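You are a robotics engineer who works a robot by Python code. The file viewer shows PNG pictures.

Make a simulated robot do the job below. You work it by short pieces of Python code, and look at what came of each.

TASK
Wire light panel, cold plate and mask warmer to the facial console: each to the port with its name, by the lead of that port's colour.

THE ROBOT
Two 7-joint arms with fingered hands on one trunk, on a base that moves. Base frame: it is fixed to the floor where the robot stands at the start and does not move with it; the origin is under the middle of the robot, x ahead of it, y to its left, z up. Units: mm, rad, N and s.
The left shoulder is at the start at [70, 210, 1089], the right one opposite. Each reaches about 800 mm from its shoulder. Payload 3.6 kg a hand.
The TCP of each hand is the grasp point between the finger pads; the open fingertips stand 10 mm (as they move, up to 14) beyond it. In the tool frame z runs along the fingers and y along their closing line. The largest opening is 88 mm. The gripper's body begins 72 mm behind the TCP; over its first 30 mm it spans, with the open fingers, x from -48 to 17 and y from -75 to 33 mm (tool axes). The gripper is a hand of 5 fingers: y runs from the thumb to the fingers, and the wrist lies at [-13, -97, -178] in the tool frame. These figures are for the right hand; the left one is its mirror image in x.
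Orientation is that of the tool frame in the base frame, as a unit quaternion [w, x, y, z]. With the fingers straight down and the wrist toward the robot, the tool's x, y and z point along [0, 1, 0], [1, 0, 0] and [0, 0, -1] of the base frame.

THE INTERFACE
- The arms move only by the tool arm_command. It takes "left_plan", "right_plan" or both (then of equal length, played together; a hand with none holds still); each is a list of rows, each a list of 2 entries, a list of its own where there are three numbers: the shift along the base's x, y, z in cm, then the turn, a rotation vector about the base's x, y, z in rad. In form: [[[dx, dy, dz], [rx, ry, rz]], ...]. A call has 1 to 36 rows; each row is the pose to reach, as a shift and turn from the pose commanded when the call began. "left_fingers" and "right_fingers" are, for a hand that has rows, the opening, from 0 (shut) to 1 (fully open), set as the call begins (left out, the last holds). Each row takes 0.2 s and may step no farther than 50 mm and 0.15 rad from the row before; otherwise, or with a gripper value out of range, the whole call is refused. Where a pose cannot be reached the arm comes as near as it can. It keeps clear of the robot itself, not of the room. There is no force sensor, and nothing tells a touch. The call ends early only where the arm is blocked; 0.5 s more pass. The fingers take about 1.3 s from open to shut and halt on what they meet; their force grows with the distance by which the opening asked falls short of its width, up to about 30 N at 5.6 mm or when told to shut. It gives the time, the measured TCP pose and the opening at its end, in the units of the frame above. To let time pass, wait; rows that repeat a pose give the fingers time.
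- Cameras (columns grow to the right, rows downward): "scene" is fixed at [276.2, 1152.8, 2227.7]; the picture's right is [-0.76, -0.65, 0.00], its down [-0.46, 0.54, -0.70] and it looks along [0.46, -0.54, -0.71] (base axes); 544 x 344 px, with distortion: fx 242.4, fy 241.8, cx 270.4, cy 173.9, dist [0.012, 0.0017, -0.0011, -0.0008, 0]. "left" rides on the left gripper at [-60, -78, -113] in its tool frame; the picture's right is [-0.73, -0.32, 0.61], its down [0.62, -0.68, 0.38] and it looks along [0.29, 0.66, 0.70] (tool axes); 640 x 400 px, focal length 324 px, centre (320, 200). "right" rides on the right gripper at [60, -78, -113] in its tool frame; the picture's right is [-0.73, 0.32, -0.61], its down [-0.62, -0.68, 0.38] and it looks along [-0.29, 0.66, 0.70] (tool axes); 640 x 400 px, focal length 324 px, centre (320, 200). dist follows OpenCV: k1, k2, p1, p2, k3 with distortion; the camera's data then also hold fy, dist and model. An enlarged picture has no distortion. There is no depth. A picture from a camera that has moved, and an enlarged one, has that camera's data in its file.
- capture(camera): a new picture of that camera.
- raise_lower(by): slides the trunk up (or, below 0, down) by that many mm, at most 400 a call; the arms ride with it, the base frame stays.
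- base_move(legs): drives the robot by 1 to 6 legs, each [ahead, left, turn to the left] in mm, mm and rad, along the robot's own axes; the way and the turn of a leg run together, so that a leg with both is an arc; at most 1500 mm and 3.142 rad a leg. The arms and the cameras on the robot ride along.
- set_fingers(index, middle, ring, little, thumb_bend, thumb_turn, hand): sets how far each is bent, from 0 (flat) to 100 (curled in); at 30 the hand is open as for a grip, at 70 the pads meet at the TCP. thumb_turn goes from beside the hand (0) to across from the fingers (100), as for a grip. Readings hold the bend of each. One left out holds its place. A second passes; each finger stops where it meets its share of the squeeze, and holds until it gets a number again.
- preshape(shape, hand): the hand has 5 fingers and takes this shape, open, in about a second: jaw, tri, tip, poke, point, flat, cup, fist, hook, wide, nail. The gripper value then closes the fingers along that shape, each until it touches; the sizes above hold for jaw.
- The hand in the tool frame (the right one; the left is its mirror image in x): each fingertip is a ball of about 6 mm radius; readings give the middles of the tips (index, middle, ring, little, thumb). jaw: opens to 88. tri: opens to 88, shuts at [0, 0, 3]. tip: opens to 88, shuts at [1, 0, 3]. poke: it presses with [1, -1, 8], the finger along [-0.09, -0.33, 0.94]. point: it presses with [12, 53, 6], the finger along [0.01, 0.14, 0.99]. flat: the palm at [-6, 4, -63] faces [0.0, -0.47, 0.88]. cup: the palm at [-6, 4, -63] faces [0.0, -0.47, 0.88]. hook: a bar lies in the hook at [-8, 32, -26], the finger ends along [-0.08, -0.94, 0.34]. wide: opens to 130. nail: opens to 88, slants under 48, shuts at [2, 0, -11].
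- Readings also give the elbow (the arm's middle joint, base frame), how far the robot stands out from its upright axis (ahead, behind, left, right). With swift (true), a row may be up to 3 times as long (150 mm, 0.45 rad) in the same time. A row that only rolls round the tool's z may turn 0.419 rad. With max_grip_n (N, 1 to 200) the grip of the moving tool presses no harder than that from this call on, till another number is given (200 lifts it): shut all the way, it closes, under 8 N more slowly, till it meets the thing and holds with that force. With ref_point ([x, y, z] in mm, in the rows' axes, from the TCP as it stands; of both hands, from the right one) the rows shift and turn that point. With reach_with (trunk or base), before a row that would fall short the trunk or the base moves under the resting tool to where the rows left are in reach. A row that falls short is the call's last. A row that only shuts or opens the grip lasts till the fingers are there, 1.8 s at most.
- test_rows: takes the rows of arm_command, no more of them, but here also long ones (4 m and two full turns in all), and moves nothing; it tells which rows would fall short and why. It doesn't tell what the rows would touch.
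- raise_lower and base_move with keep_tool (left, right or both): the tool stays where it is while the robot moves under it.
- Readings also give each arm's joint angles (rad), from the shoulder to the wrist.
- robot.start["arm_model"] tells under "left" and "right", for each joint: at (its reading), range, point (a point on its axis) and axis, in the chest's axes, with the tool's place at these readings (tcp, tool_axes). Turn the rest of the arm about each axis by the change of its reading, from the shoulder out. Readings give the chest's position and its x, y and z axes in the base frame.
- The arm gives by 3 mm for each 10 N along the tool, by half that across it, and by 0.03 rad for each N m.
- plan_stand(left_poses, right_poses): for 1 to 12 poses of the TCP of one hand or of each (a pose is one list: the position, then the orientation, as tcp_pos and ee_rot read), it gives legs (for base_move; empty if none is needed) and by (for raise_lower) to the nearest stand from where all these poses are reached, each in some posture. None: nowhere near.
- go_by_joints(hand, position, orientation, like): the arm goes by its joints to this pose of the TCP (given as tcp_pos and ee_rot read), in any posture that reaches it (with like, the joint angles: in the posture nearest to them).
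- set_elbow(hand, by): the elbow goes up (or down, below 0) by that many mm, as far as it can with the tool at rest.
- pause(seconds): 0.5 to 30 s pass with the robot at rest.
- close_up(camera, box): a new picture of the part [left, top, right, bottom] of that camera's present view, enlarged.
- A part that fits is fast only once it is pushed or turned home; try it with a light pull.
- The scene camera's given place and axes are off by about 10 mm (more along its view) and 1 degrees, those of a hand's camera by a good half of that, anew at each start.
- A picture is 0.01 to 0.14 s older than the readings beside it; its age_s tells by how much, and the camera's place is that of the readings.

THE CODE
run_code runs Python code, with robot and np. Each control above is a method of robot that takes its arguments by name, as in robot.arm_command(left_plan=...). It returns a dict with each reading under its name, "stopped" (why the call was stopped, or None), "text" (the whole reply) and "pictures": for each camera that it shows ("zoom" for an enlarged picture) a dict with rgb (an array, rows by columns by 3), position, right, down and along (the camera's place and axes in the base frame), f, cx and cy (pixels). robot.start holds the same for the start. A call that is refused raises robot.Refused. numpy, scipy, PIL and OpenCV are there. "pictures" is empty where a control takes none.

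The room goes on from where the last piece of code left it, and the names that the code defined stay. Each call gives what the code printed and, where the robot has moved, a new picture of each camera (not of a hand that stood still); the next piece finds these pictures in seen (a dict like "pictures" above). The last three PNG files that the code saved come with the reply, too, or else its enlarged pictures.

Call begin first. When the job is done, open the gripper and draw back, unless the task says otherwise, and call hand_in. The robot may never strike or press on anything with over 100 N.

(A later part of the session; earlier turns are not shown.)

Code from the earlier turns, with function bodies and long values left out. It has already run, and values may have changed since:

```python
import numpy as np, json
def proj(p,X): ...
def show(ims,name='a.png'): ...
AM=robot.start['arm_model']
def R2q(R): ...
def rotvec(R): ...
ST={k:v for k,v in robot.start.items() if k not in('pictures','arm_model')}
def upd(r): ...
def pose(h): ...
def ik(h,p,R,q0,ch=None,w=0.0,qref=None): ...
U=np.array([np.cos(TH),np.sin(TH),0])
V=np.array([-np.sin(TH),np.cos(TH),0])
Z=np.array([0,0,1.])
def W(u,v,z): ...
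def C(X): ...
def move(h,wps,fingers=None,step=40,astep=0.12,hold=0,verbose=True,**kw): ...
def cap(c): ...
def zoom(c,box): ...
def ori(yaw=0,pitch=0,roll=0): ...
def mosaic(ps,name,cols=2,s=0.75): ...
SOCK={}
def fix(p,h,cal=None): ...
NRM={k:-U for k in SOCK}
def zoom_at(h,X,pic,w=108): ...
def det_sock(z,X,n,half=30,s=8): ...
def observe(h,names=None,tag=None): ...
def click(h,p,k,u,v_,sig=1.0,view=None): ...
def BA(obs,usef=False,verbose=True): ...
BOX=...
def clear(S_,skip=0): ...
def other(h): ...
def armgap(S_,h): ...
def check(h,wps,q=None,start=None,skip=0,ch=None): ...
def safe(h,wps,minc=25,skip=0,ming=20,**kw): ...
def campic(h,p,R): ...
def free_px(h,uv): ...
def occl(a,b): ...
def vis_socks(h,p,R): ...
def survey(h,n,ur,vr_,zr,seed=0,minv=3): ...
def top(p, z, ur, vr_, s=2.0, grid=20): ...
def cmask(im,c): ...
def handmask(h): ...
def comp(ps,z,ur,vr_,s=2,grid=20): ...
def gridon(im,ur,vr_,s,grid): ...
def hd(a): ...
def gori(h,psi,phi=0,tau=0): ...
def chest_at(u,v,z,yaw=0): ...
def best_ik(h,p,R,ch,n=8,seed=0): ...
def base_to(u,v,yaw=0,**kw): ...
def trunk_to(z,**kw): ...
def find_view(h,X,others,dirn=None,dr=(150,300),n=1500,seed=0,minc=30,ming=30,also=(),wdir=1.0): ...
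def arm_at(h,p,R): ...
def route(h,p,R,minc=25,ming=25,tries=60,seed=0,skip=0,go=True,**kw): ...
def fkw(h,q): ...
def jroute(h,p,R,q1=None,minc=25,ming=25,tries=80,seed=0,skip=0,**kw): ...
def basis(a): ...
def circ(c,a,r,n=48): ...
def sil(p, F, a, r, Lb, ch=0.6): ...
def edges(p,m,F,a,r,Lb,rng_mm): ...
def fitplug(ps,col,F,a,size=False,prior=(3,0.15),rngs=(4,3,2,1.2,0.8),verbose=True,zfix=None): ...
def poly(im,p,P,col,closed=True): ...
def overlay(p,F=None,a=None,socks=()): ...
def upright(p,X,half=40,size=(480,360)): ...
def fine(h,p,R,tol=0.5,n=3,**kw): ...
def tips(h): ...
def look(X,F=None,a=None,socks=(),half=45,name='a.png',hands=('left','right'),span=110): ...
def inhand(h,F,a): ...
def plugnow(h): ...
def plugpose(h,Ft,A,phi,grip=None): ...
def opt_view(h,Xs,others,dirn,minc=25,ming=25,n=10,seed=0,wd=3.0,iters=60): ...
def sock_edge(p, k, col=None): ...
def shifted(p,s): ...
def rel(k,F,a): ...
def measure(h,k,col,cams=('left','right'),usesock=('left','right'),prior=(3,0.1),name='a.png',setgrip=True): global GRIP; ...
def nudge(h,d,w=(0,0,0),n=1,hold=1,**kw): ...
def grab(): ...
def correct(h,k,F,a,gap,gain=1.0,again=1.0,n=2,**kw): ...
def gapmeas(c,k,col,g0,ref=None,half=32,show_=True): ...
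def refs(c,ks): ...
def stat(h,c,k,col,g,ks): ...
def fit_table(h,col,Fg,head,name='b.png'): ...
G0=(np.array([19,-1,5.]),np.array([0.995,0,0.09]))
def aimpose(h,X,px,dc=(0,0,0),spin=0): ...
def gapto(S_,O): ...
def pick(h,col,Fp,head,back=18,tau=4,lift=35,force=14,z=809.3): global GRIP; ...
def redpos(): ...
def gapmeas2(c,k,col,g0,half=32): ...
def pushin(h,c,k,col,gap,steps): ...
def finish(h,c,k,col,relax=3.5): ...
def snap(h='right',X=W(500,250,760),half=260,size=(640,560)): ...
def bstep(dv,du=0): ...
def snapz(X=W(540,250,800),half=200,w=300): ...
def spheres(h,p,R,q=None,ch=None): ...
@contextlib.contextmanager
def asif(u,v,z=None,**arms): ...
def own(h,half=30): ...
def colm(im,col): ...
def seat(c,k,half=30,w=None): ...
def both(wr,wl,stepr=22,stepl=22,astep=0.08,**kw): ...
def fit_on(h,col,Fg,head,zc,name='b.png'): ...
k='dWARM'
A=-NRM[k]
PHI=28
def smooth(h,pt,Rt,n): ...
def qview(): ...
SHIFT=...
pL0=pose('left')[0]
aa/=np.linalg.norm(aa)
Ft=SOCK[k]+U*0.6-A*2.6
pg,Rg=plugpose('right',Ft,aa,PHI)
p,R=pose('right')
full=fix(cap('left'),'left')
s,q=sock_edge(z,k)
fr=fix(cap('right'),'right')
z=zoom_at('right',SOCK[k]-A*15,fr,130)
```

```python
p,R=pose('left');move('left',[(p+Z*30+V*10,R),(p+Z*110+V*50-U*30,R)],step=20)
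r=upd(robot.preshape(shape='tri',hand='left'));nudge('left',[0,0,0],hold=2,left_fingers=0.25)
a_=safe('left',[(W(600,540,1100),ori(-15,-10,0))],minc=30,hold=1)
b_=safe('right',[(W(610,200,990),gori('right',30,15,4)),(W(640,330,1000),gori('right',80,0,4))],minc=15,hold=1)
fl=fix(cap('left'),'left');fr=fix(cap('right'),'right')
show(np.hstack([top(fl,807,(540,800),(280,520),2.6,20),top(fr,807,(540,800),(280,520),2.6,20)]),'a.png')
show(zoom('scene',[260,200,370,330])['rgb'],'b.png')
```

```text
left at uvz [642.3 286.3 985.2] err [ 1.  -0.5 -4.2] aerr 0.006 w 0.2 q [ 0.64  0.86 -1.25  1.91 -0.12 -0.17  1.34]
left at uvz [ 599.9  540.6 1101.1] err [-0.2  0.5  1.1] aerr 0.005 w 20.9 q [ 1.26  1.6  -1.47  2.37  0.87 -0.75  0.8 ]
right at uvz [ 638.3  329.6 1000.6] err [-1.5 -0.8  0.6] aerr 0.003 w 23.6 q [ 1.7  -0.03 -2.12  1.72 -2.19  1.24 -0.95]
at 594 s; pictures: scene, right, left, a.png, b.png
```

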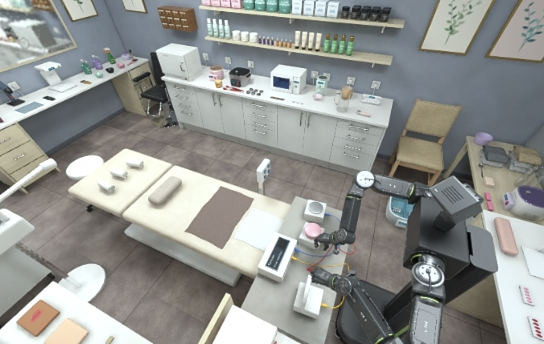

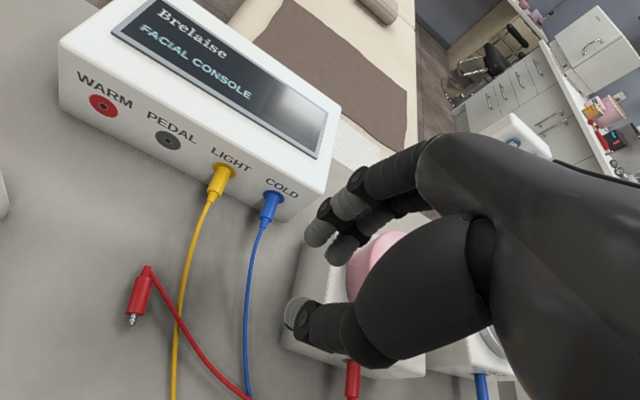

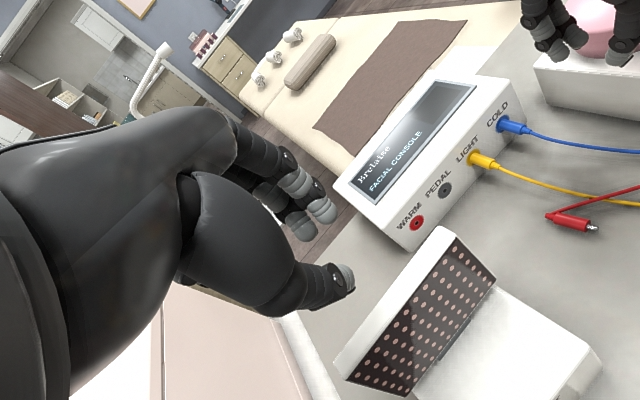

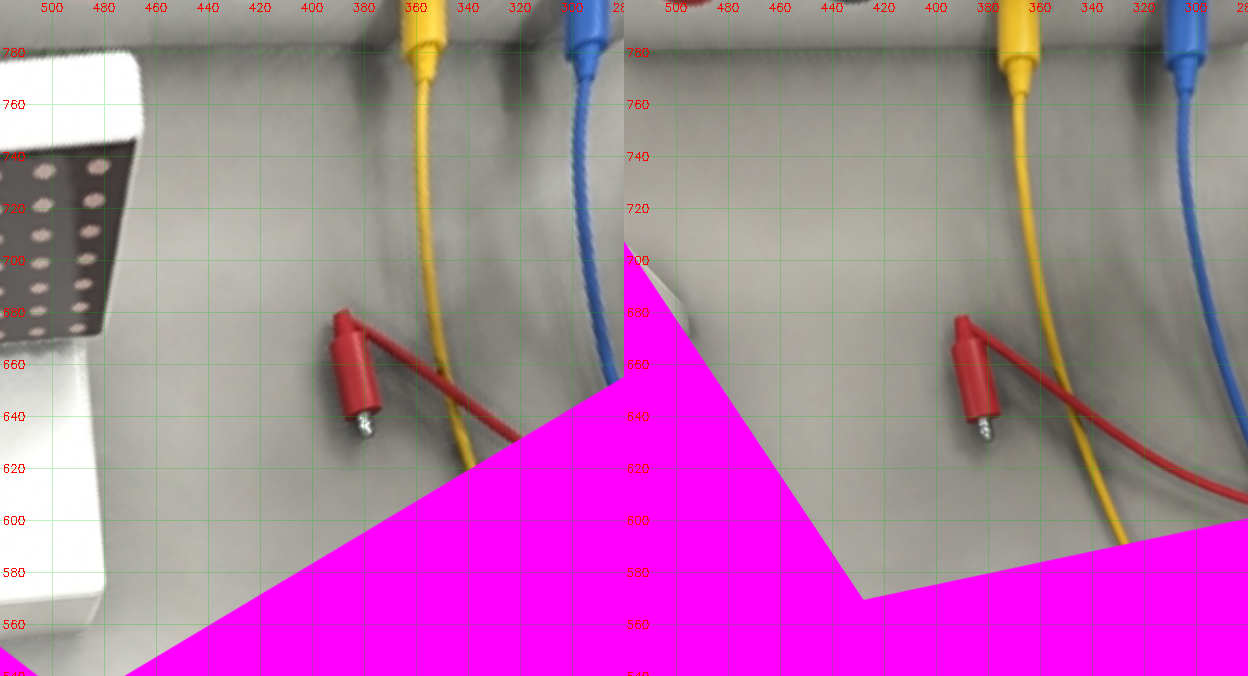

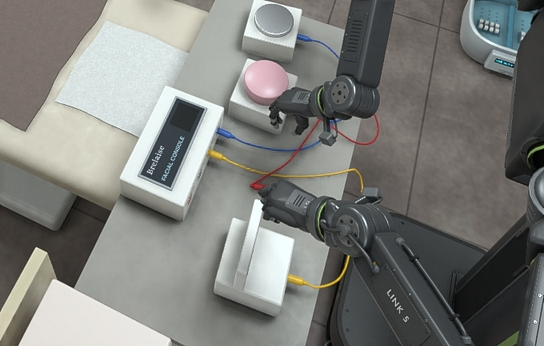

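```python
FQ,hQ=fit_table('right','red',W(640,382,807),190);hQ%=360;print(hQ)
k='cWARM';A=-NRM[k]
RG=gori('right',hQ,0,4);PG=FQ-hd(hQ)*18;PG[2]=808.6
def seqQ(phi,gap=40):
    return [(PG+Z*60,RG),(W(650,385,880),gori('right',140,0,4)),(W(660,390,875),gori('right',90,5,4)),(W(690,405,865),gori('right',40,20,4)),(W(715,440,850),gori('right',5,phi,4)),plugpose('right',SOCK[k]-A*gap,A,phi,G0),plugpose('right',SOCK[k],A,phi,G0)]
def cl1(S_,key):
    cS=C(S_[:,:3]);lo,hi=map(np.array,BOX[key]);d=np.linalg.norm(np.maximum(np.maximum(lo-cS,cS-hi),0),axis=1)-S_[:,3];return round(float(d.min())),int(d.argmin())
for st in [(180,450,1300),(180,560,1300),(185,640,1280)]:
  with asif(*st) as d:
    for q0 in ([1.3,0.3,-2.1,1.5,-2.0,0.6,-2.2],[1.3,0.3,-2.1,1.5,-2.7,0.3,-1.5]):
        q,e=ik('right',PG,RG,q0);print(st,'pick',q.round(2),round(e,1),clear(spheres('right',PG,RG,q),4));pc=(PG,RG);worst=1e9;em=0
        for w_ in seqQ(38):
            c=check('right',[w_],q=q,start=pc,skip=0);q=c['q'];pc=w_;em=max(em,c['ikerr']);S_=spheres('right',*w_,q)
            if q0[4]==-2.0: print('    ',C(w_[0]).round(0),q.round(2),c['ikerr'],'panel',cl1(S_,'lpanel'),'lbase',cl1(S_,'lbase'))
        print('   emax',em)
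```

```text
plug F [638.8 381.5 807. ] head -167.6 elev 0.0 r,L 7.0 30.0 n [57] med 0.09 inl 0.96
192.37794948717377
(180, 450, 1300) pick [ 1.35  0.25 -2.55  1.11 -2.84 -0.58 -2.29] 35.0 (28.8, 'pot', 6)
     [656. 385. 869.] [ 1.52  0.32 -2.55  1.33 -2.84 -0.52 -2.25] 40.4 panel (59, 2) lbase (64, 2)
     [650. 385. 880.] [ 1.56  0.47 -2.41  1.71 -2.79  0.24 -1.71] 25.0 panel (72, 10) lbase (74, 0)
     [660. 390. 875.] [ 1.45  0.39 -2.24  1.75 -2.58  0.94 -1.17] 0.0 panel (33, 7) lbase (83, 0)
     [690. 405. 865.] [ 1.32  0.26 -2.    1.39 -2.06  1.18 -0.87] 0.0 panel (42, 7) lbase (55, 1)
     [715. 440. 850.] [ 1.18  0.22 -1.8   1.13 -1.85  1.09 -0.59] 0.0 panel (46, 5) lbase (31, 1)
     [724. 483. 841.] [ 1.12  0.06 -1.73  0.94 -1.9   1.11 -0.54] 0.0 panel (14, 5) lbase (20, 3)
     [764. 484. 841.] [ 1.11 -0.11 -1.67  0.54 -1.82  1.09 -0.8 ] 0.0 panel (46, 6) lbase (42, 9)
   emax 40.4
(180, 450, 1300) pick [ 1.35  0.25 -2.55  1.11 -2.84 -0.58 -2.29] 35.0 (28.8, 'pot', 6)
   emax 40.4
(180, 560, 1300) pick [ 1.31  0.46 -2.55  1.03 -2.84 -0.75 -2.45] 47.1 (28.8, 'pot', 6)
     [656. 385. 869.] [ 1.47  0.56 -2.55  1.27 -2.84 -0.68 -2.44] 60.7 panel (59, 2) lbase (64, 2)
     [650. 385. 880.] [ 1.62  0.72 -2.51  1.71 -2.79  0.04 -1.89] 44.7 panel (72, 10) lbase (74, 0)
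     [660. 390. 875.] [ 1.42  0.73 -2.21  1.84 -2.68  0.81 -1.35] 0.0 panel (33, 7) lbase (83, 0)
     [690. 405. 865.] [ 1.33  0.55 -2.    1.54 -2.12  1.1  -0.98] 0.0 panel (42, 7) lbase (55, 1)
     [715. 440. 850.] [ 1.2   0.5  -1.81  1.29 -1.83  1.04 -0.72] 0.0 panel (46, 5) lbase (31, 1)
     [724. 483. 841.] [ 1.17  0.37 -1.79  1.19 -1.87  1.05 -0.59] 0.0 panel (14, 5) lbase (20, 3)
     [764. 484. 841.] [ 1.16  0.25 -1.74  0.92 -1.79  1.05 -0.78] 0.0 panel (46, 6) lbase (42, 9)
   emax 60.7
(180, 560, 1300) pick [ 1.31  0.46 -2.55  1.03 -2.84 -0.75 -2.45] 47.1 (28.8, 'pot', 6)
   emax 60.7
(185, 640, 1280) pick [ 1.05  0.38 -2.55  0.27 -2.84 -1.39 -2.37] 57.2 (6.8, 'pot', 16)
     [656. 385. 869.] [ 1.24  0.49 -2.55  0.55 -2.84 -1.39 -2.35] 79.1 panel (59, 2) lbase (64, 2)
     [650. 385. 880.] [ 1.66  0.95 -2.55  1.72 -2.84 -0.09 -2.  ] 65.1 panel (72, 10) lbase (74, 0)
     [660. 390. 875.] [ 1.42  1.   -2.13  1.89 -2.62  0.71 -1.61] 0.0 panel (33, 7) lbase (83, 0)
     [690. 405. 865.] [ 1.35  0.78 -1.97  1.63 -2.13  1.08 -1.13] 0.0 panel (42, 7) lbase (55, 1)
     [715. 440. 850.] [ 1.23  0.71 -1.8   1.39 -1.79  1.03 -0.84] 0.0 panel (46, 5) lbase (31, 1)
     [724. 483. 841.] [ 1.21  0.59 -1.8   1.35 -1.84  1.03 -0.67] 0.0 panel (14, 5) lbase (20, 3)
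     [764. 484. 841.] [ 1.2   0.48 -1.76  1.11 -1.76  1.05 -0.83] 0.0 panel (46, 6) lbase (42, 9)
   emax 79.1
(185, 640, 1280) pick [ 1.05  0.38 -2.55  0.27 -2.84 -1.39 -2.37] 57.2 (6.8, 'pot', 16)
   emax 79.1
at 594 s; pictures: b.png
```

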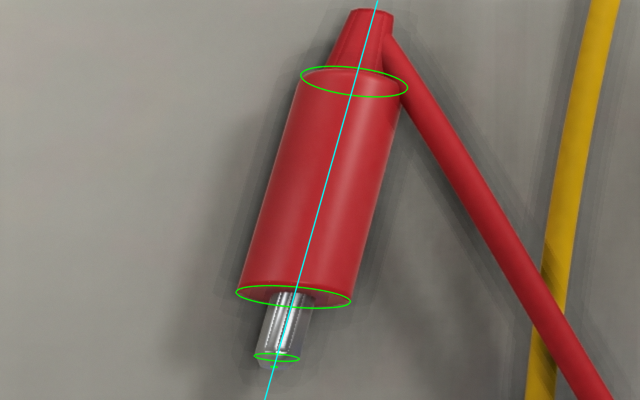

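```python
rg=np.array(AM['right']['range']);rng=np.random.default_rng(1)
def margin(h,q): r_=np.array(AM[h]['range']);return float(np.min(np.minimum(q-r_[:,0],r_[:,1]-q)))
for st in [(180,250,1300),(180,350,1300),(180,450,1250),(180,450,1330)]:
  with asif(*st) as d:
    sols=[]
    for i in range(14):
        q0=np.array([1.0,0.4,-1.6,1.3,0,0,0])+rng.normal(size=7)*[.3,.3,.5,.3,1.6,.6,1.8]
        q,e=ik('right',PG,RG,q0)
        if e<0.5 and margin('right',q)>0.1 and all(np.abs(q-s).max()>0.5 for s in sols): sols.append(q)
    for q in sols:
        c=check('right',seqQ(38),q=q,start=(PG,RG),skip=11);print(st,q.round(2),clear(spheres('right',PG,RG,q),4),'->',c['q'].round(2),c['ikerr'],c['clear'])
```

```text
(180, 350, 1300) [ 1.07  0.1  -1.84  0.8  -0.96  0.83  1.7 ] (28.8, 'pot', 6) -> [ 1.06 -0.38 -1.57  0.27  1.19 -1.03  2.35] 26.9 (54.9, 'lpanel', 16)
(180, 350, 1300) [ 1.24 -0.01 -2.35  0.8  -0.28  0.7   1.45] (28.8, 'pot', 6) -> [ 1.06 -0.38 -1.57  0.27  1.19 -1.03  2.35] 26.9 (54.9, 'lpanel', 16)
(180, 350, 1300) [ 0.9   0.11 -1.41  0.8   1.73 -0.99 -1.36] (28.8, 'pot', 6) -> [ 1.06 -0.38 -1.57  0.27  1.19 -1.03  2.35] 26.9 (54.9, 'lpanel', 16)
(180, 350, 1300) [ 1.17  0.05 -2.12  0.8   2.53 -0.74 -1.56] (28.8, 'pot', 6) -> [ 1.06 -0.38 -1.57  0.27  1.19 -1.03  2.35] 125.3 (54.9, 'lpanel', 16)
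(180, 450, 1250) [ 1.32  0.4  -2.1   1.19  2.44 -0.74 -1.52] (28.8, 'pot', 6) -> [ 1.14  0.01 -1.51  0.82  1.16 -1.26  2.45] 0.0 (54.2, 'lpanel', 16)
(180, 450, 1250) [ 1.    0.47 -1.49  1.19  1.84 -1.01 -1.3 ] (28.8, 'pot', 6) -> [ 1.14  0.01 -1.51  0.82  1.16 -1.26  2.45] 0.0 (54.2, 'lpanel', 16)
(180, 450, 1250) [ 1.26  0.43 -1.97  1.19 -0.85  0.79  1.69] (28.8, 'pot', 6) -> [ 1.23  0.01 -1.74  0.82  1.38 -1.16  2.49] 5.0 (58.0, 'lpanel', 16)
(180, 450, 1330) [ 1.01  0.29 -1.8   0.82  2.22 -0.88 -1.64] (28.8, 'pot', 6) -> [ 0.99 -0.28 -1.16  0.19  0.88 -1.05  2.12] 3.8 (52.0, 'lpanel', 16)
(180, 450, 1330) [ 1.17  0.21 -2.26  0.82 -0.37  0.77  1.3 ] (28.8, 'pot', 6) -> [ 1.03 -0.27 -1.54  0.19  1.25 -1.01  2.14] 3.8 (57.1, 'lpanel', 16)
(180, 450, 1330) [ 0.99  0.29 -1.75  0.82 -0.97  0.89  1.51] (28.8, 'pot', 6) -> [ 1.04 -0.27 -1.68  0.19  1.39 -1.    2.15] 3.8 (57.5, 'lpanel', 16)
at 594 s; pictures: none, as the robot has not moved
```

```python
STAND=(180,470,1255);PHI=38
pL,RL=pose('left')
a_=safe('right',[(W(630,130,1130),gori('right',90,0,4))],hold=0);b_=safe('left',[(pL+Z*90+U*10,RL)],hold=0)
if a_ and b_:
    base_to(*STAND[:2]);trunk_to(STAND[2])
qP,e=ik('right',PG,RG,[1.1,0.47,-1.7,1.19,2.05,-0.9,-1.4]);print(qP.round(2),e)
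q=qP;pc=(PG,RG);oth=[spheres('right',PG,RG,q)]
for w_ in seqQ(PHI):
    c=check('right',[w_],q=q,start=pc,skip=11);q=c['q'];pc=w_;oth.append(spheres('right',*w_,q));print(C(w_[0]).round(0),q.round(2),c['ikerr'],cl1(oth[-1],'lpanel'))
vs=opt_view('left',[SOCK[k]-A*8,SOCK[k]-A*40,SOCK[k]-A*75],oth,W(-0.35,1,0.5),n=12,seed=0,wd=3)
for c_ in vs[:4]: print([proj(campic('left',c_[1],c_[2]),X).round(0) for X in [SOCK[k],SOCK[k]-A*75]],occl(c_[3],SOCK[k]-A*8),occl(c_[3],SOCK[k]-A*70))
```

```text
right at uvz [ 631.5  129.3 1129.5] err [ 1.6 -0.2 -0.5] aerr 0.009 w 23.6 q [ 2.14  0.74 -2.22  2.26 -2.12  1.03 -1.42]
left at uvz [ 609.2  540.5 1190.5] err [-1.2  0.  -0.3] aerr 0.009 w 20.9 q [ 1.41  1.57 -1.25  2.34  1.23 -0.99  0.63]
base [178.7 467.8   0. ] -0.4 L [ 628.  757. 1191.] R [ 650.  347. 1130.]
chest z 1258.0 L [ 627.  759. 1137.] R [ 650.  347. 1077.]
[ 1.1   0.49 -1.71  1.17  2.05 -0.92 -1.4 ] 4.7549393638579917e-07
[656. 385. 869.] [ 1.22  0.57 -1.71  1.36  2.03 -0.95 -1.26] 0.0 (59, 2)
[650. 385. 880.] [ 1.24  0.77 -1.81  1.82  0.99 -0.56  0.44] 0.0 (72, 10)
[660. 390. 875.] [ 1.    0.63 -1.54  1.88  0.49 -1.24  1.43] 0.0 (33, 7)
[690. 405. 865.] [ 1.22  0.39 -1.71  1.52  0.96 -1.39  2.17] 0.0 (42, 7)
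[715. 440. 850.] [ 1.06  0.32 -1.46  1.29  1.09 -1.34  2.51] 0.0 (46, 5)
[724. 483. 841.] [ 1.06  0.17 -1.47  1.14  1.05 -1.32  2.6 ] 0.0 (14, 5)
[764. 484. 841.] [ 1.09  0.05 -1.44  0.85  1.1  -1.27  2.43] 0.0 (46, 6)
1.04 tcp [617. 670. 873.] cam [ 640.  726. 1010.] [ 1.49  1.1  -2.26  1.87  1.47 -0.35  2.07] (29.0, 'door', 6)
1.18 tcp [ 636.  588. 1035.] cam [ 635.  738. 1027.] [ 1.09  1.22 -1.54  2.    2.66 -0.55  2.63] (29.0, 'lpanel', 0)
1.35 tcp [751. 654. 922.] cam [ 642.  654. 1025.] [ 0.76  0.89 -1.03  1.68  0.96 -0.69  0.29] (29.0, 'pink', 5)
1.43 tcp [754. 643. 928.] cam [ 644.  646. 1029.] [ 0.75  0.9  -1.05  1.7   0.87 -0.56  0.54] (28.9, 'lpanel', 7)
[array([647., 180.]), array([587., 267.])] False False
[array([596., 116.]), array([507.,  78.])] False False
[array([488., 109.]), array([614., 113.])] False False
[array([512., 163.]), array([640., 195.])] False False
at 601 s; pictures: scene, right, left
```

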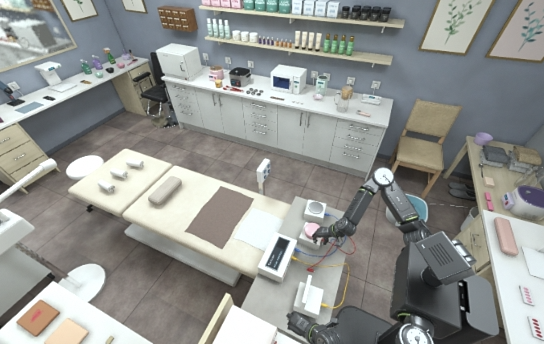

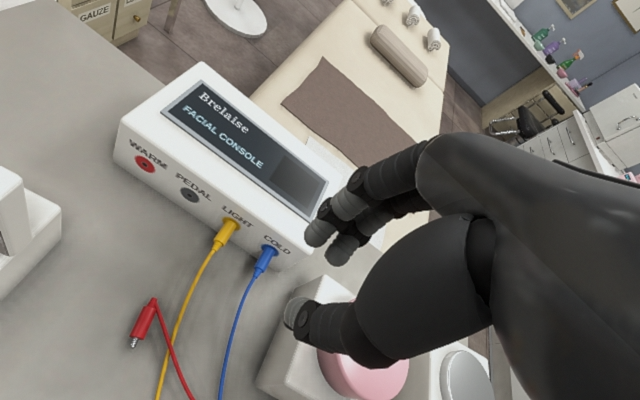

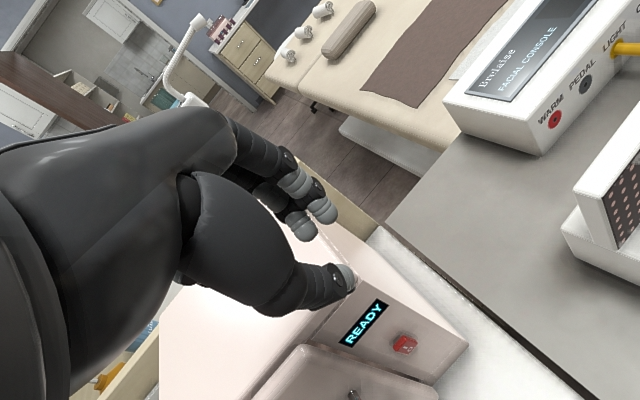

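```python
import inspect
print(pose('right')[0], C(pose('right')[0]), C(pose('left')[0]))
print(FQ,hQ,PG,C(PG),qP)
```

```text
[ 528.9  512.9 1076.7] [ 649.786  347.247 1076.7  ] [ 627.445  758.745 1137.2  ]
[508.862 542.837 806.988] 192.37794948717377 [524.699 551.393 808.6  ] [656.357 385.406 808.6  ] [ 1.104  0.485 -1.71   1.173  2.045 -0.916 -1.402]
at 601 s; pictures: none, as the robot has not moved
```

```python
r=jroute('left',vs[2][1],vs[2][2],vs[2][4],minc=24,ming=20)
print(np.round(ST['right_joint angles'],2))
for z in (1077,1020,980,940):
    for (u,v) in ((650,347),(656,385),(620,320)):
        p=W(u,v,z);q,e=ik('right',p,RG,np.array(qP));S_=spheres('right',p,RG,q);print(u,v,z,np.round(q,2),round(e,1),clear(S_,0),round(armgap(S_,'right')))
```

```text
jroute 0 (29.0, 'pink', 5) 258
left at uvz [749.7 653.3 921.8] err [-0.6 -1.2 -0.7] aerr 0.007 w 20.9 q [ 1.06  0.96 -1.44  1.7   0.95 -0.53  0.51]
[ 2.14  0.74 -2.21  2.27 -2.12  1.04 -1.42]
650 347 1077 [ 1.47  0.79 -1.43  1.66  2.07 -1.31 -0.96] 0.0 (145.1, 'lpanel', 0) 257
656 385 1077 [ 1.46  0.69 -1.41  1.62  2.03 -1.29 -0.9 ] 0.0 (118.5, 'lpanel', 0) 222
620 320 1077 [ 1.51  0.93 -1.49  1.8   2.1  -1.28 -0.97] 0.0 (166.6, 'lpanel', 0) 283
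650 347 1020 [ 1.4   0.79 -1.51  1.64  2.03 -1.21 -1.04] 0.0 (115.7, 'lpanel', 0) 245
656 385 1020 [ 1.39  0.68 -1.49  1.6   1.99 -1.19 -0.98] 0.0 (81.1, 'lpanel', 0) 208
620 320 1020 [ 1.43  0.92 -1.56  1.78  2.05 -1.18 -1.05] 0.0 (120.6, 'pot', 1) 271
650 347 980 [ 1.35  0.77 -1.57  1.61  2.02 -1.14 -1.1 ] 0.0 (102.7, 'lpanel', 2) 243
656 385 980 [ 1.36  0.67 -1.57  1.57  2.   -1.11 -1.04] 0.0 (67.9, 'lpanel', 2) 206
620 320 980 [ 1.38  0.9  -1.63  1.75  2.03 -1.1  -1.11] 0.0 (92.0, 'pot', 1) 270
650 347 940 [ 1.31  0.74 -1.64  1.55  2.02 -1.07 -1.17] 0.0 (84.6, 'pot', 3) 247
656 385 940 [ 1.32  0.65 -1.63  1.51  2.   -1.05 -1.11] 0.0 (59.7, 'lpanel', 2) 210
620 320 940 [ 1.33  0.87 -1.68  1.69  2.02 -1.03 -1.18] 0.0 (72.9, 'pot', 1) 273
at 603 s; pictures: scene, left
```

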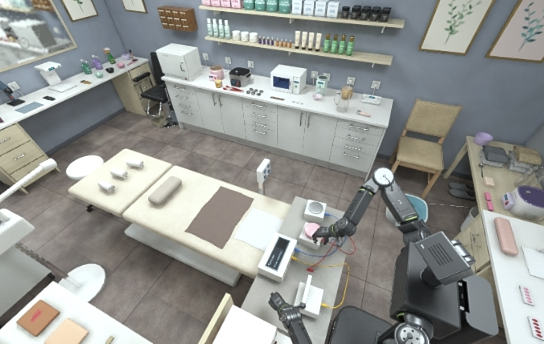

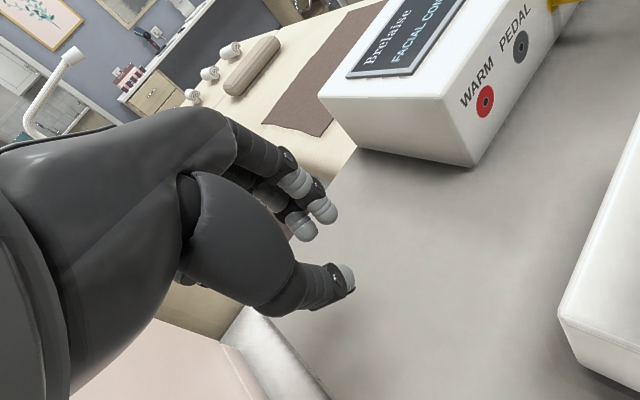

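```python
q0=np.array(ST['right_joint angles'])
for (u,v,z) in ((620,320,1077),(620,320,1120),(600,300,1120)):
    p=W(u,v,z);q1,e=ik('right',p,RG,np.array([1.51,0.93,-1.49,1.8,2.1,-1.28,-0.97]))
    out=[]
    for s in np.linspace(0,1,11):
        q=q0+(q1-q0)*s;pp,RR=fkw('right',q);S_=spheres('right',pp,RR,q);out.append((C(pp).round(0).tolist(),round(clear(S_,0)[0]),round(armgap(S_,'right'))))
    print(u,v,z,np.round(q1,2),e);print(out)
print(np.array(AM['right']['range']).round(2).tolist())
```

```text
620 320 1077 [ 1.51  0.93 -1.49  1.8   2.1  -1.28 -0.97] 1.0977642048348167e-07
[([645.0, 347.0, 1076.0], 159, 271), ([596.0, 407.0, 1074.0], 111, 222), ([576.0, 466.0, 1117.0], 118, 181), ([597.0, 502.0, 1182.0], 159, 177), ([656.0, 502.0, 1238.0], 200, 198), ([728.0, 466.0, 1258.0], 219, 239), ([785.0, 410.0, 1233.0], 227, 275), ([801.0, 355.0, 1174.0], 220, 291), ([769.0, 322.0, 1109.0], 199, 295), ([701.0, 314.0, 1070.0], 158, 285), ([620.0, 320.0, 1077.0], 167, 283)]
620 320 1120 [ 1.58  0.92 -1.45  1.79  2.16 -1.35 -0.93] 1.6195289981737911e-06
[([645.0, 347.0, 1076.0], 159, 271), ([598.0, 409.0, 1079.0], 113, 220), ([579.0, 470.0, 1127.0], 126, 181), ([602.0, 505.0, 1198.0], 173, 185), ([662.0, 502.0, 1260.0], 218, 209), ([735.0, 463.0, 1285.0], 242, 253), ([790.0, 404.0, 1262.0], 254, 291), ([805.0, 350.0, 1206.0], 248, 310), ([772.0, 320.0, 1143.0], 227, 309), ([703.0, 314.0, 1108.0], 192, 296), ([620.0, 320.0, 1120.0], 194, 297)]
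600 300 1120 [ 1.58  1.01 -1.45  1.87  2.17 -1.35 -0.93] 0.0002016313209550436
[([645.0, 347.0, 1076.0], 159, 271), ([595.0, 408.0, 1079.0], 113, 221), ([575.0, 467.0, 1128.0], 129, 184), ([597.0, 500.0, 1200.0], 176, 190), ([656.0, 494.0, 1261.0], 220, 216), ([727.0, 452.0, 1285.0], 244, 261), ([780.0, 391.0, 1261.0], 256, 300), ([792.0, 335.0, 1203.0], 250, 321), ([756.0, 303.0, 1142.0], 221, 319), ([684.0, 296.0, 1108.0], 189, 310), ([600.0, 300.0, 1120.0], 208, 317)]
[[-1.15, 2.97], [-0.4, 2.57], [-2.57, 2.57], [0.03, 2.51], [-2.86, 2.86], [-1.41, 1.41], [-3.0, 3.0]]
at 603 s; pictures: none, as the robot has not moved
```

```python
try:
    r=upd(robot.go_by_joints(hand='right',position=W(620,320,1077).tolist(),orientation=list(map(float,R2q(RG))),like=[1.51,0.93,-1.49,1.8,2.1,-1.28,-0.97]))
    print(r['text'][:600]);print(C(pose('right')[0]),np.round(ST['right_joint angles'],2))
except robot.Refused as e: print('refused',e)
```

```text
time_s: 608.2
left_tcp_pos: [541.0, 834.5, 921.9]
left_ee_rot: [0.093, 0.773, 0.628, 0.018]
left_width: 20.9
left_shape: tri
left_bend: [60.0, 60.0, 95.0, 96.0, 60.0, 100.0]
left_fingertips: [[-7.2, 17.2, 3.6], [6.7, 16.5, 3.0], [22.0, -5.8, -45.7], [29.8, -7.2, -51.5], [-0.6, -17.7, 1.3]]
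left_joint angles: [1.063, 0.953, -1.454, 1.695, 0.939, -0.522, 0.517]
left_elbow: [159.8, 994.3, 1162.8]
right_tcp_pos: [508.1, 478.8, 1078.8]
right_ee_rot: [-0.033, -0.245, 0.969, -0.01]
right_width: 23.6
right_shape: tri
right_bend: [59.0, 59.0, 95.0, 96.0, 59.0, 100.0]
right_fingertips: [[8.1, 17.2, 3.2]
[ 620.392  320.201 1078.8  ] [ 1.44  0.93 -1.41  1.82  2.06 -1.31 -0.95]
at 608 s; pictures: scene, right
```

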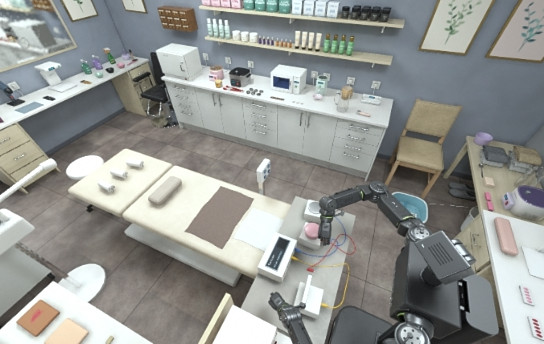

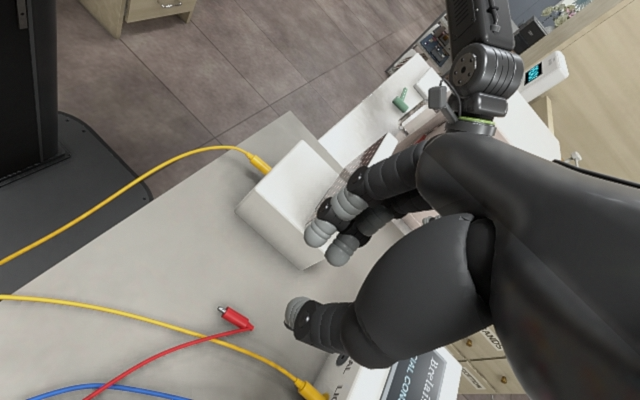

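```python
r=safe('right',[(W(650,370,960),RG),(PG+Z*60,RG)],minc=20,hold=1,fingers=0.25)
F2,h2=fit_table('right','red',FQ,hQ);print(C(F2).round(1),h2%360, C(FQ).round(1),hQ)
```

```text
right at uvz [654.8 385.  868.2] err [-1.4 -0.8 -0.4] aerr 0.007 w 22.7 q [ 1.14  0.59 -1.57  1.38  1.92 -1.02 -1.22]
plug F [640.7 379.3 804.9] head -167.0 elev 0.0 r,L 7.0 30.0 n [50] med 0.04 inl 0.94
[640.7 379.3 804.9] 193.02260037496558 [638.8 381.5 807. ] 192.37794948717377
at 610 s; pictures: scene, right, b.png
```

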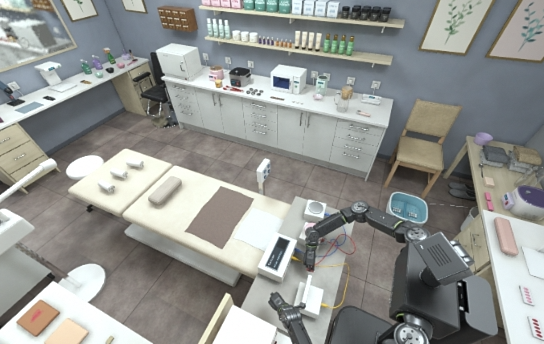

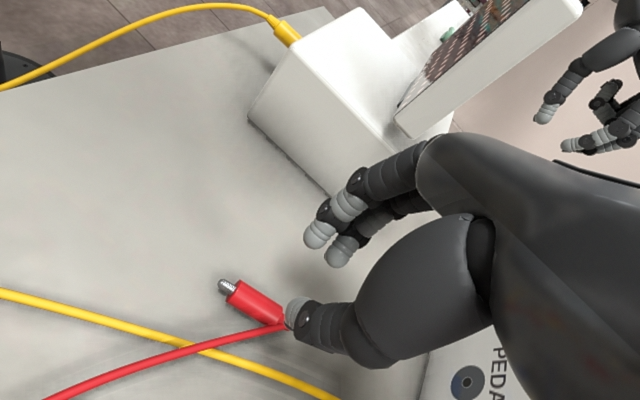

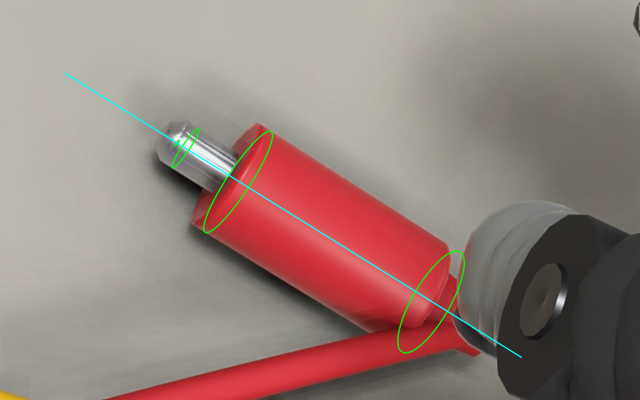

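```python
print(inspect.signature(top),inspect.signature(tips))
full=fix(cap('right'),'right')
z=zoom_at('right',FQ-hd(hQ)*15,full,260)
from PIL import Image,ImageDraw
def topv(p,u0,u1,v0,v1,zz,s=6):
    us=np.arange(u1,u0,-1/s);vs_=np.arange(v1,v0,-1/s)
    UU,VV=np.meshgrid(us,vs_,indexing='ij')
    X=UU[...,None]*U+VV[...,None]*V+zz*Z
    d=X-np.array(p['position']);x=d@np.array(p['right']);y=d@np.array(p['down']);w=d@np.array(p['along'])
    import cv2
    im=cv2.remap(np.asarray(p['rgb']).astype(np.uint8),(p['f']*x/w+p['cx']).astype(np.float32),(p['f']*y/w+p['cy']).astype(np.float32),cv2.INTER_LINEAR)
    return im,(lambda u,v:((v1-v)*s,(u1-u)*s))
im,px=topv(z,600,700,330,430,805,s=7)
I=Image.fromarray(im);d=ImageDraw.Draw(I)
for u in range(600,701,10): d.line([px(u,430),px(u,428)],fill='blue');d.text(px(u,428),str(u),fill='blue')
for v in range(330,431,10): d.line([px(600,v),px(602,v)],fill='blue');d.text(px(604,v),str(v),fill='blue')
for t in np.array(ST['right_fingertips'])[[0,1,4]]:
    c=C(PG+RG@t);x,y=px(c[0],c[1]);d.ellipse([x-42,y-42,x+42,y+42],outline='green');print(c.round(1))
I.save('a.png')
```

```text
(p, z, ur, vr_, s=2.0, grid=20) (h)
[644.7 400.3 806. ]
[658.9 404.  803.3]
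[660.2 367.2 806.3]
at 610 s; pictures: a.png
```

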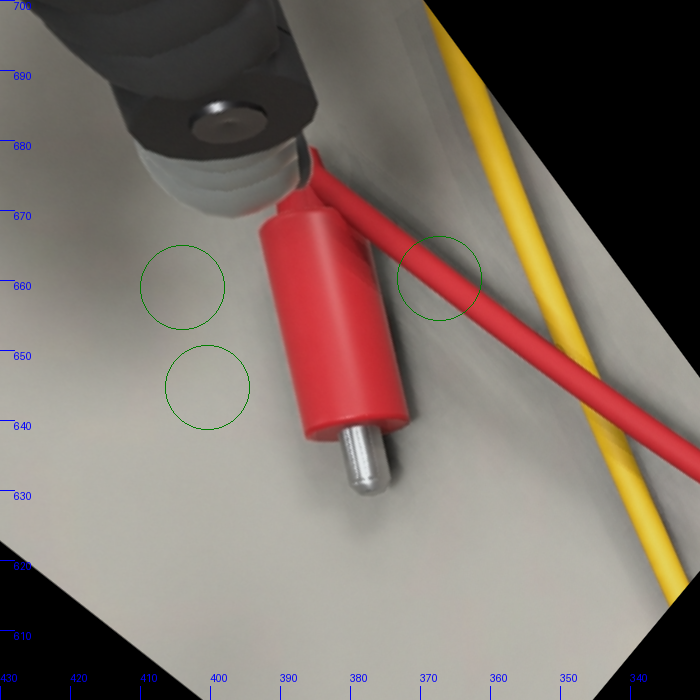

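```python
FQ=W(639.3,379.8,807);hQ=192.7
RG=gori('right',hQ,0,4)
PG1=FQ-hd(hQ)*10.5;PG1[2]=808.6
for hh,u,v in ((110,660,400),(120,660,400),(100,655,395),(130,660,405)):
    RL=gori('right',hh,0,4)
    wps=[(PG1+Z*30,RG),(PG1,RG),(PG1+Z*25,RG),(W(u,v,834),RL),(W(u,v,809),RL)]
    print(hh,check('right',wps,skip=0))
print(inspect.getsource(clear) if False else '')
```

```text
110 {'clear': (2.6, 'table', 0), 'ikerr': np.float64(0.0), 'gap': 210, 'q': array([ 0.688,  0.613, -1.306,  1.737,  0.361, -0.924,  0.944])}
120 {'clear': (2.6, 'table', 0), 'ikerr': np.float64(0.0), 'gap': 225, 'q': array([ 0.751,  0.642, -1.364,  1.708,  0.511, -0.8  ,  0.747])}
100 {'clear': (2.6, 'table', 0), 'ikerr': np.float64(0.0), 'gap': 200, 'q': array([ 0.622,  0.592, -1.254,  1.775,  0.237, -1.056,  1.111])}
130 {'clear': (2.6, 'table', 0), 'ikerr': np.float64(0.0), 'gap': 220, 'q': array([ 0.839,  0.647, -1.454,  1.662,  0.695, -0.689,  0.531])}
at 610 s; pictures: none, as the robot has not moved
```

```python
move('right',[(PG1+Z*22,RG)],step=20,hold=2,fingers=0.215)
p,R=pose('right');e=p-(PG1+Z*22);print(e.round(1))
F2,h2=fit_table('right','red',FQ,hQ,name='b.png');print(C(F2).round(1),h2%360)
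print([C(t).round(1) for t in np.array(tips('right'))[[0,1,4]]])
```

```text
right at uvz [651.6 382.2 830.3] err [ 1.9  0.7 -0.3] aerr 0.005 w 18.8 q [ 1.08  0.56 -1.59  1.31  1.91 -0.97 -1.29]
[ 1.9  0.7 -0.3]
plug F [638.9 378.7 807. ] head -167.5 elev -0.0 r,L 7.0 30.0 n [45] med 0.01 inl 1.0
[638.9 378.7 807. ] 192.54060999339322
[array([724.2, 203.5, 827.4]), array([739.1, 201.8, 825.5]), array([730.8, 171.8, 828.5])]
at 611 s; pictures: scene, right, b.png
```

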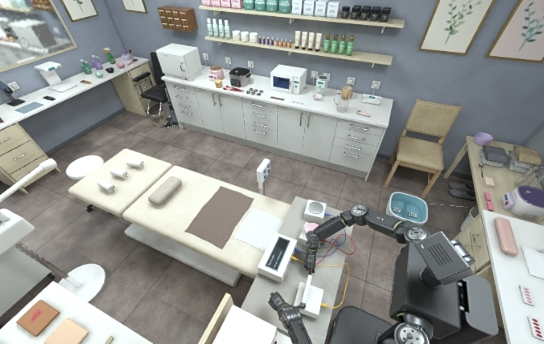

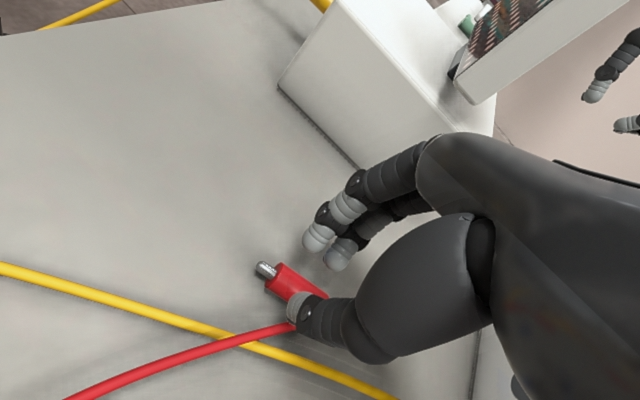

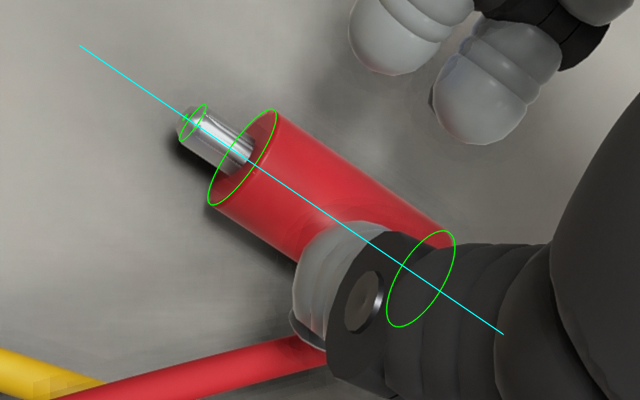

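```python
PG1=F2-hd(h2)*10.0;PG1[2]=808.8
p,R=pose('right');d=PG1-p
nudge('right',[d[0],d[1],d[2]+9],n=2,hold=1)
p,R=pose('right');print(C(p).round(1),C(PG1).round(1))
d=PG1-p;nudge('right',[d[0]*0.6,d[1]*0.6,d[2]],n=3,hold=1)
p,R=pose('right');print(C(p).round(1),np.array(tips('right')).round(1)[[0,1,4]])
z1=zoom_at('right',F2-hd(h2)*12,fix(cap('right'),'right'),200)
nudge('right',[0,0,0],hold=7,right_fingers=0.0,max_grip_n=10);print(ST['right_width'])
nudge('right',[0,0,20],n=3,hold=1,max_grip_n=7);print(ST['right_width'])
z2=zoom_at('right',F2-hd(h2)*12+Z*20,fix(cap('right'),'right'),200)
mosaic([z1['rgb'],z2['rgb']],'a.png',s=1)
```

```text
[647.5 381.5 817.6] [648.6 380.9 808.8]
[648.9 381.2 809.4] [[637.4 394.2 806.6]
 [652.  397.2 805.2]
 [652.5 365.6 807.6]]
8.6
7.8
at 616 s; pictures: scene, right, a.png
```

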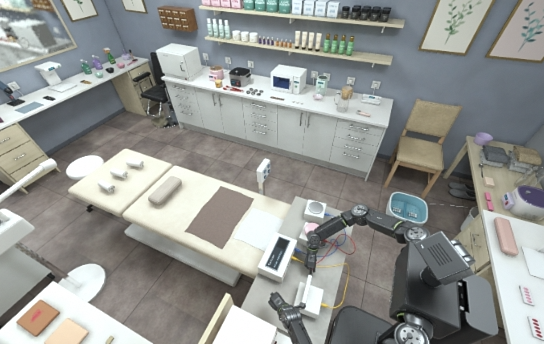

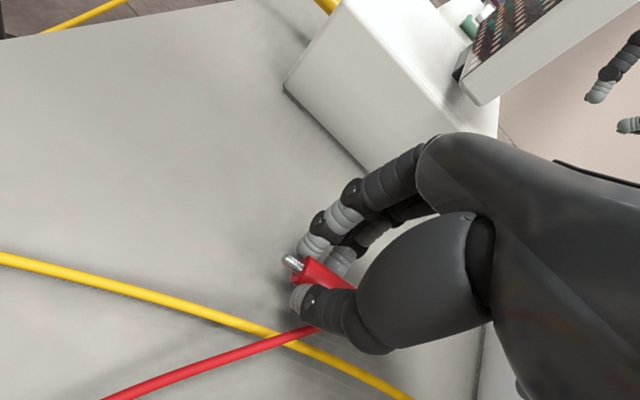

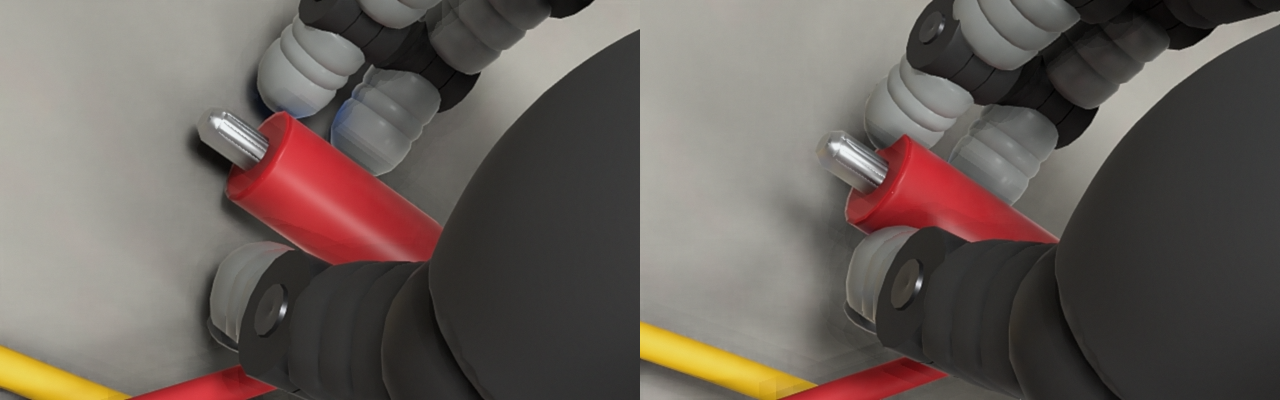

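```python
RL=gori('right',110,0,4)
move('right',[(W(662,402,829),RL)],step=20,astep=0.13,hold=0)
move('right',[(W(662,402,810.5),RL)],step=8,hold=1)
z1=zoom_at('right',W(662,402,807),fix(cap('right'),'right'),200)
nudge('right',[0,0,0],hold=3,right_fingers=0.26)
move('right',[(W(662,402,850),RL)],step=15,hold=1)
F2,h2=fit_table('right','red',W(662,402,807)+hd(110)*10,110,name='b.png');print(C(F2).round(1),h2%360)
show(z1['rgb'],'a.png')
```

```text
right at uvz [660.7 401.5 828.9] err [-1.1 -0.8 -0.1] aerr 0.01 w 7.3 q [ 0.82  0.65 -1.44  1.79  0.39 -0.92  1.06]
right at uvz [661.3 403.  811.4] err [-0.9  0.8  0.9] aerr 0.007 w 7.3 q [ 0.8   0.62 -1.45  1.73  0.37 -0.89  1.05]
right at uvz [661.7 401.9 848.8] err [-0.2 -0.2 -1.2] aerr 0.007 w 22.3 q [ 0.84  0.66 -1.42  1.84  0.43 -0.98  1.04]
plug F [655.3 409.8 807. ] head 111.6 elev -0.0 r,L 7.0 30.0 n [43] med 0.01 inl 1.0
[655.3 409.8 807. ] 111.62857959565423
at 623 s; pictures: scene, right, b.png, a.png
```

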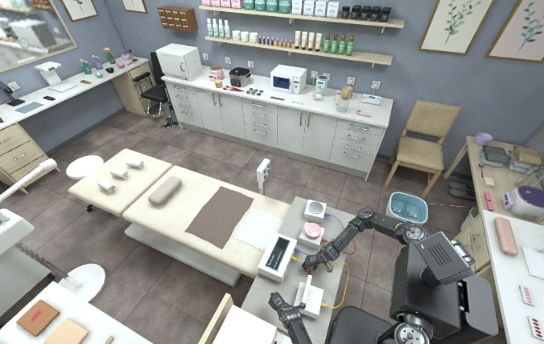

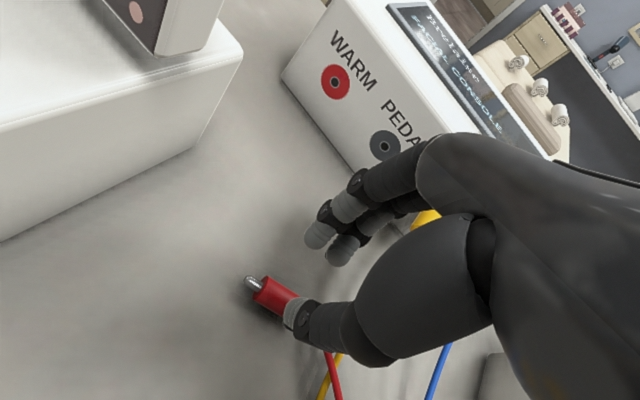

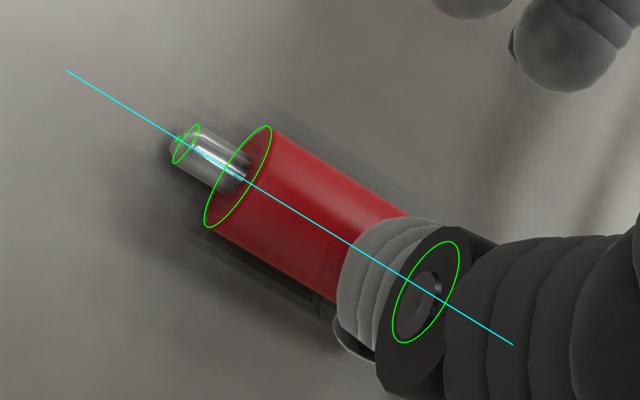

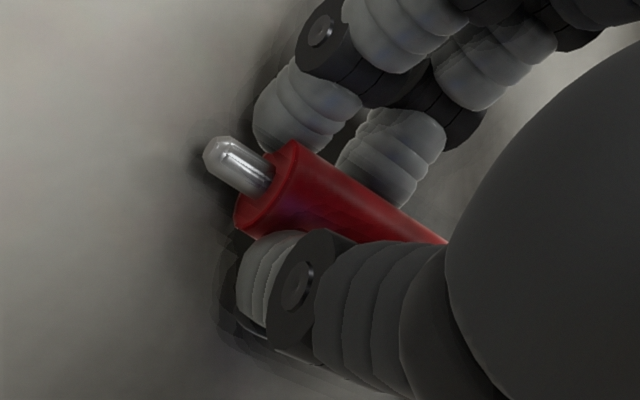

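```python
FQ=F2.copy();hQ=h2%360
RG=gori('right',hQ,0,4);PG=FQ-hd(hQ)*18;PG[2]=808.6
safe('right',[(W(680,345,900),RG)],minc=15,hold=1)
full=fix(cap('right'),'right')
z=zoom_at('right',FQ-hd(hQ)*30,full,300)
im,px=topv(z,600,720,320,440,805,s=6)
I=Image.fromarray(im);d=ImageDraw.Draw(I)
for u in range(600,721,10): d.line([px(u,440),px(u,438)],fill='blue');d.text(px(u,438),str(u),fill='blue')
for v in range(320,441,10): d.line([px(600,v),px(602,v)],fill='blue');d.text(px(604,v),str(v),fill='blue')
for t in np.array(ST['right_fingertips'])[[0,1,4]]:
    c=C(PG+RG@t);x,y=px(c[0],c[1]);d.ellipse([x-36,y-36,x+36,y+36],outline='green');print(c.round(1))
I.save('a.png')
GRIP=(np.array([18.5,-2,4.]),np.array([0.997,-0.04,0.06]))
def way(phi,gap=40):
    return [(PG+Z*35,RG),(W(665,395,860),gori('right',85,8,4)),(W(690,405,860),gori('right',45,22,4)),(W(715,440,850),gori('right',8,phi,4)),plugpose('right',SOCK[k]-A*gap,A,phi)]
wps=[(PG+Z*30,RG),(PG,RG)]+way(PHI)+[plugpose('right',SOCK[k],A,PHI)]
q=np.array(ST['right_joint angles']);st=pose('right')
for w_ in wps:
    c=check('right',[w_],q=q,start=st);print(C(w_[0]).round(0),c['clear'],c['ikerr'],c['gap'],c['q'].round(2));q=c['q'];st=w_
print(robot.test_rows(right_plan=[[((w_[0]-pose('right')[0])/10).tolist(),rotvec(w_[1]@pose('right')[1].T).tolist()] for w_ in wps])['text'][:700])
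```

```text
right at uvz [681.2 345.5 899.3] err [ 1.   0.8 -0.7] aerr 0.005 w 22.2 q [ 0.96  0.84 -1.4   1.91  0.65 -0.91  0.89]
[674.5 405.5 806.1]
[680.5 392.  804.9]
[644.9 386.7 805.5]
[662. 393. 839.] (32.6, 'table', 0) 0.0 217 [ 0.84  0.68 -1.43  1.8   0.44 -0.91  1.  ]
[662. 393. 809.] (2.6, 'table', 0) 0.0 226 [ 0.79  0.64 -1.45  1.72  0.39 -0.85  1.01]
[662. 393. 844.] (37.6, 'table', 0) 0.0 216 [ 0.84  0.68 -1.43  1.82  0.45 -0.92  1.  ]
[665. 395. 860.] (14.3, 'lpanel', 7) 0.0 164 [ 0.87  0.56 -1.38  1.8   0.48 -1.32  1.38]
[690. 405. 860.] (4.1, 'lpanel', 7) 0.0 150 [ 1.15  0.41 -1.62  1.52  0.92 -1.39  2.02]
[715. 440. 850.] (31.0, 'lbase', 1) 0.0 159 [ 1.04  0.32 -1.41  1.29  1.06 -1.36  2.44]
[725. 484. 841.] (19.9, 'lpanel', 5) 0.0 129 [ 1.04  0.15 -1.4   1.09  1.05 -1.37  2.56]
[765. 484. 841.] (-1.2, 'console', 3) 0.0 129 [ 1.08  0.02 -1.38  0.78  1.09 -1.32  2.38]
every row is in reach
right fingertips at the last pose, as now bent (base frame): [[611.0, 667.0, 828.0], [597.0, 663.0, 828.0], [586.0, 647.0, 881.0], [576.0, 643.0, 886.0], [598.0, 691.0, 850.0]]
at 624 s; pictures: scene, right, a.png
```

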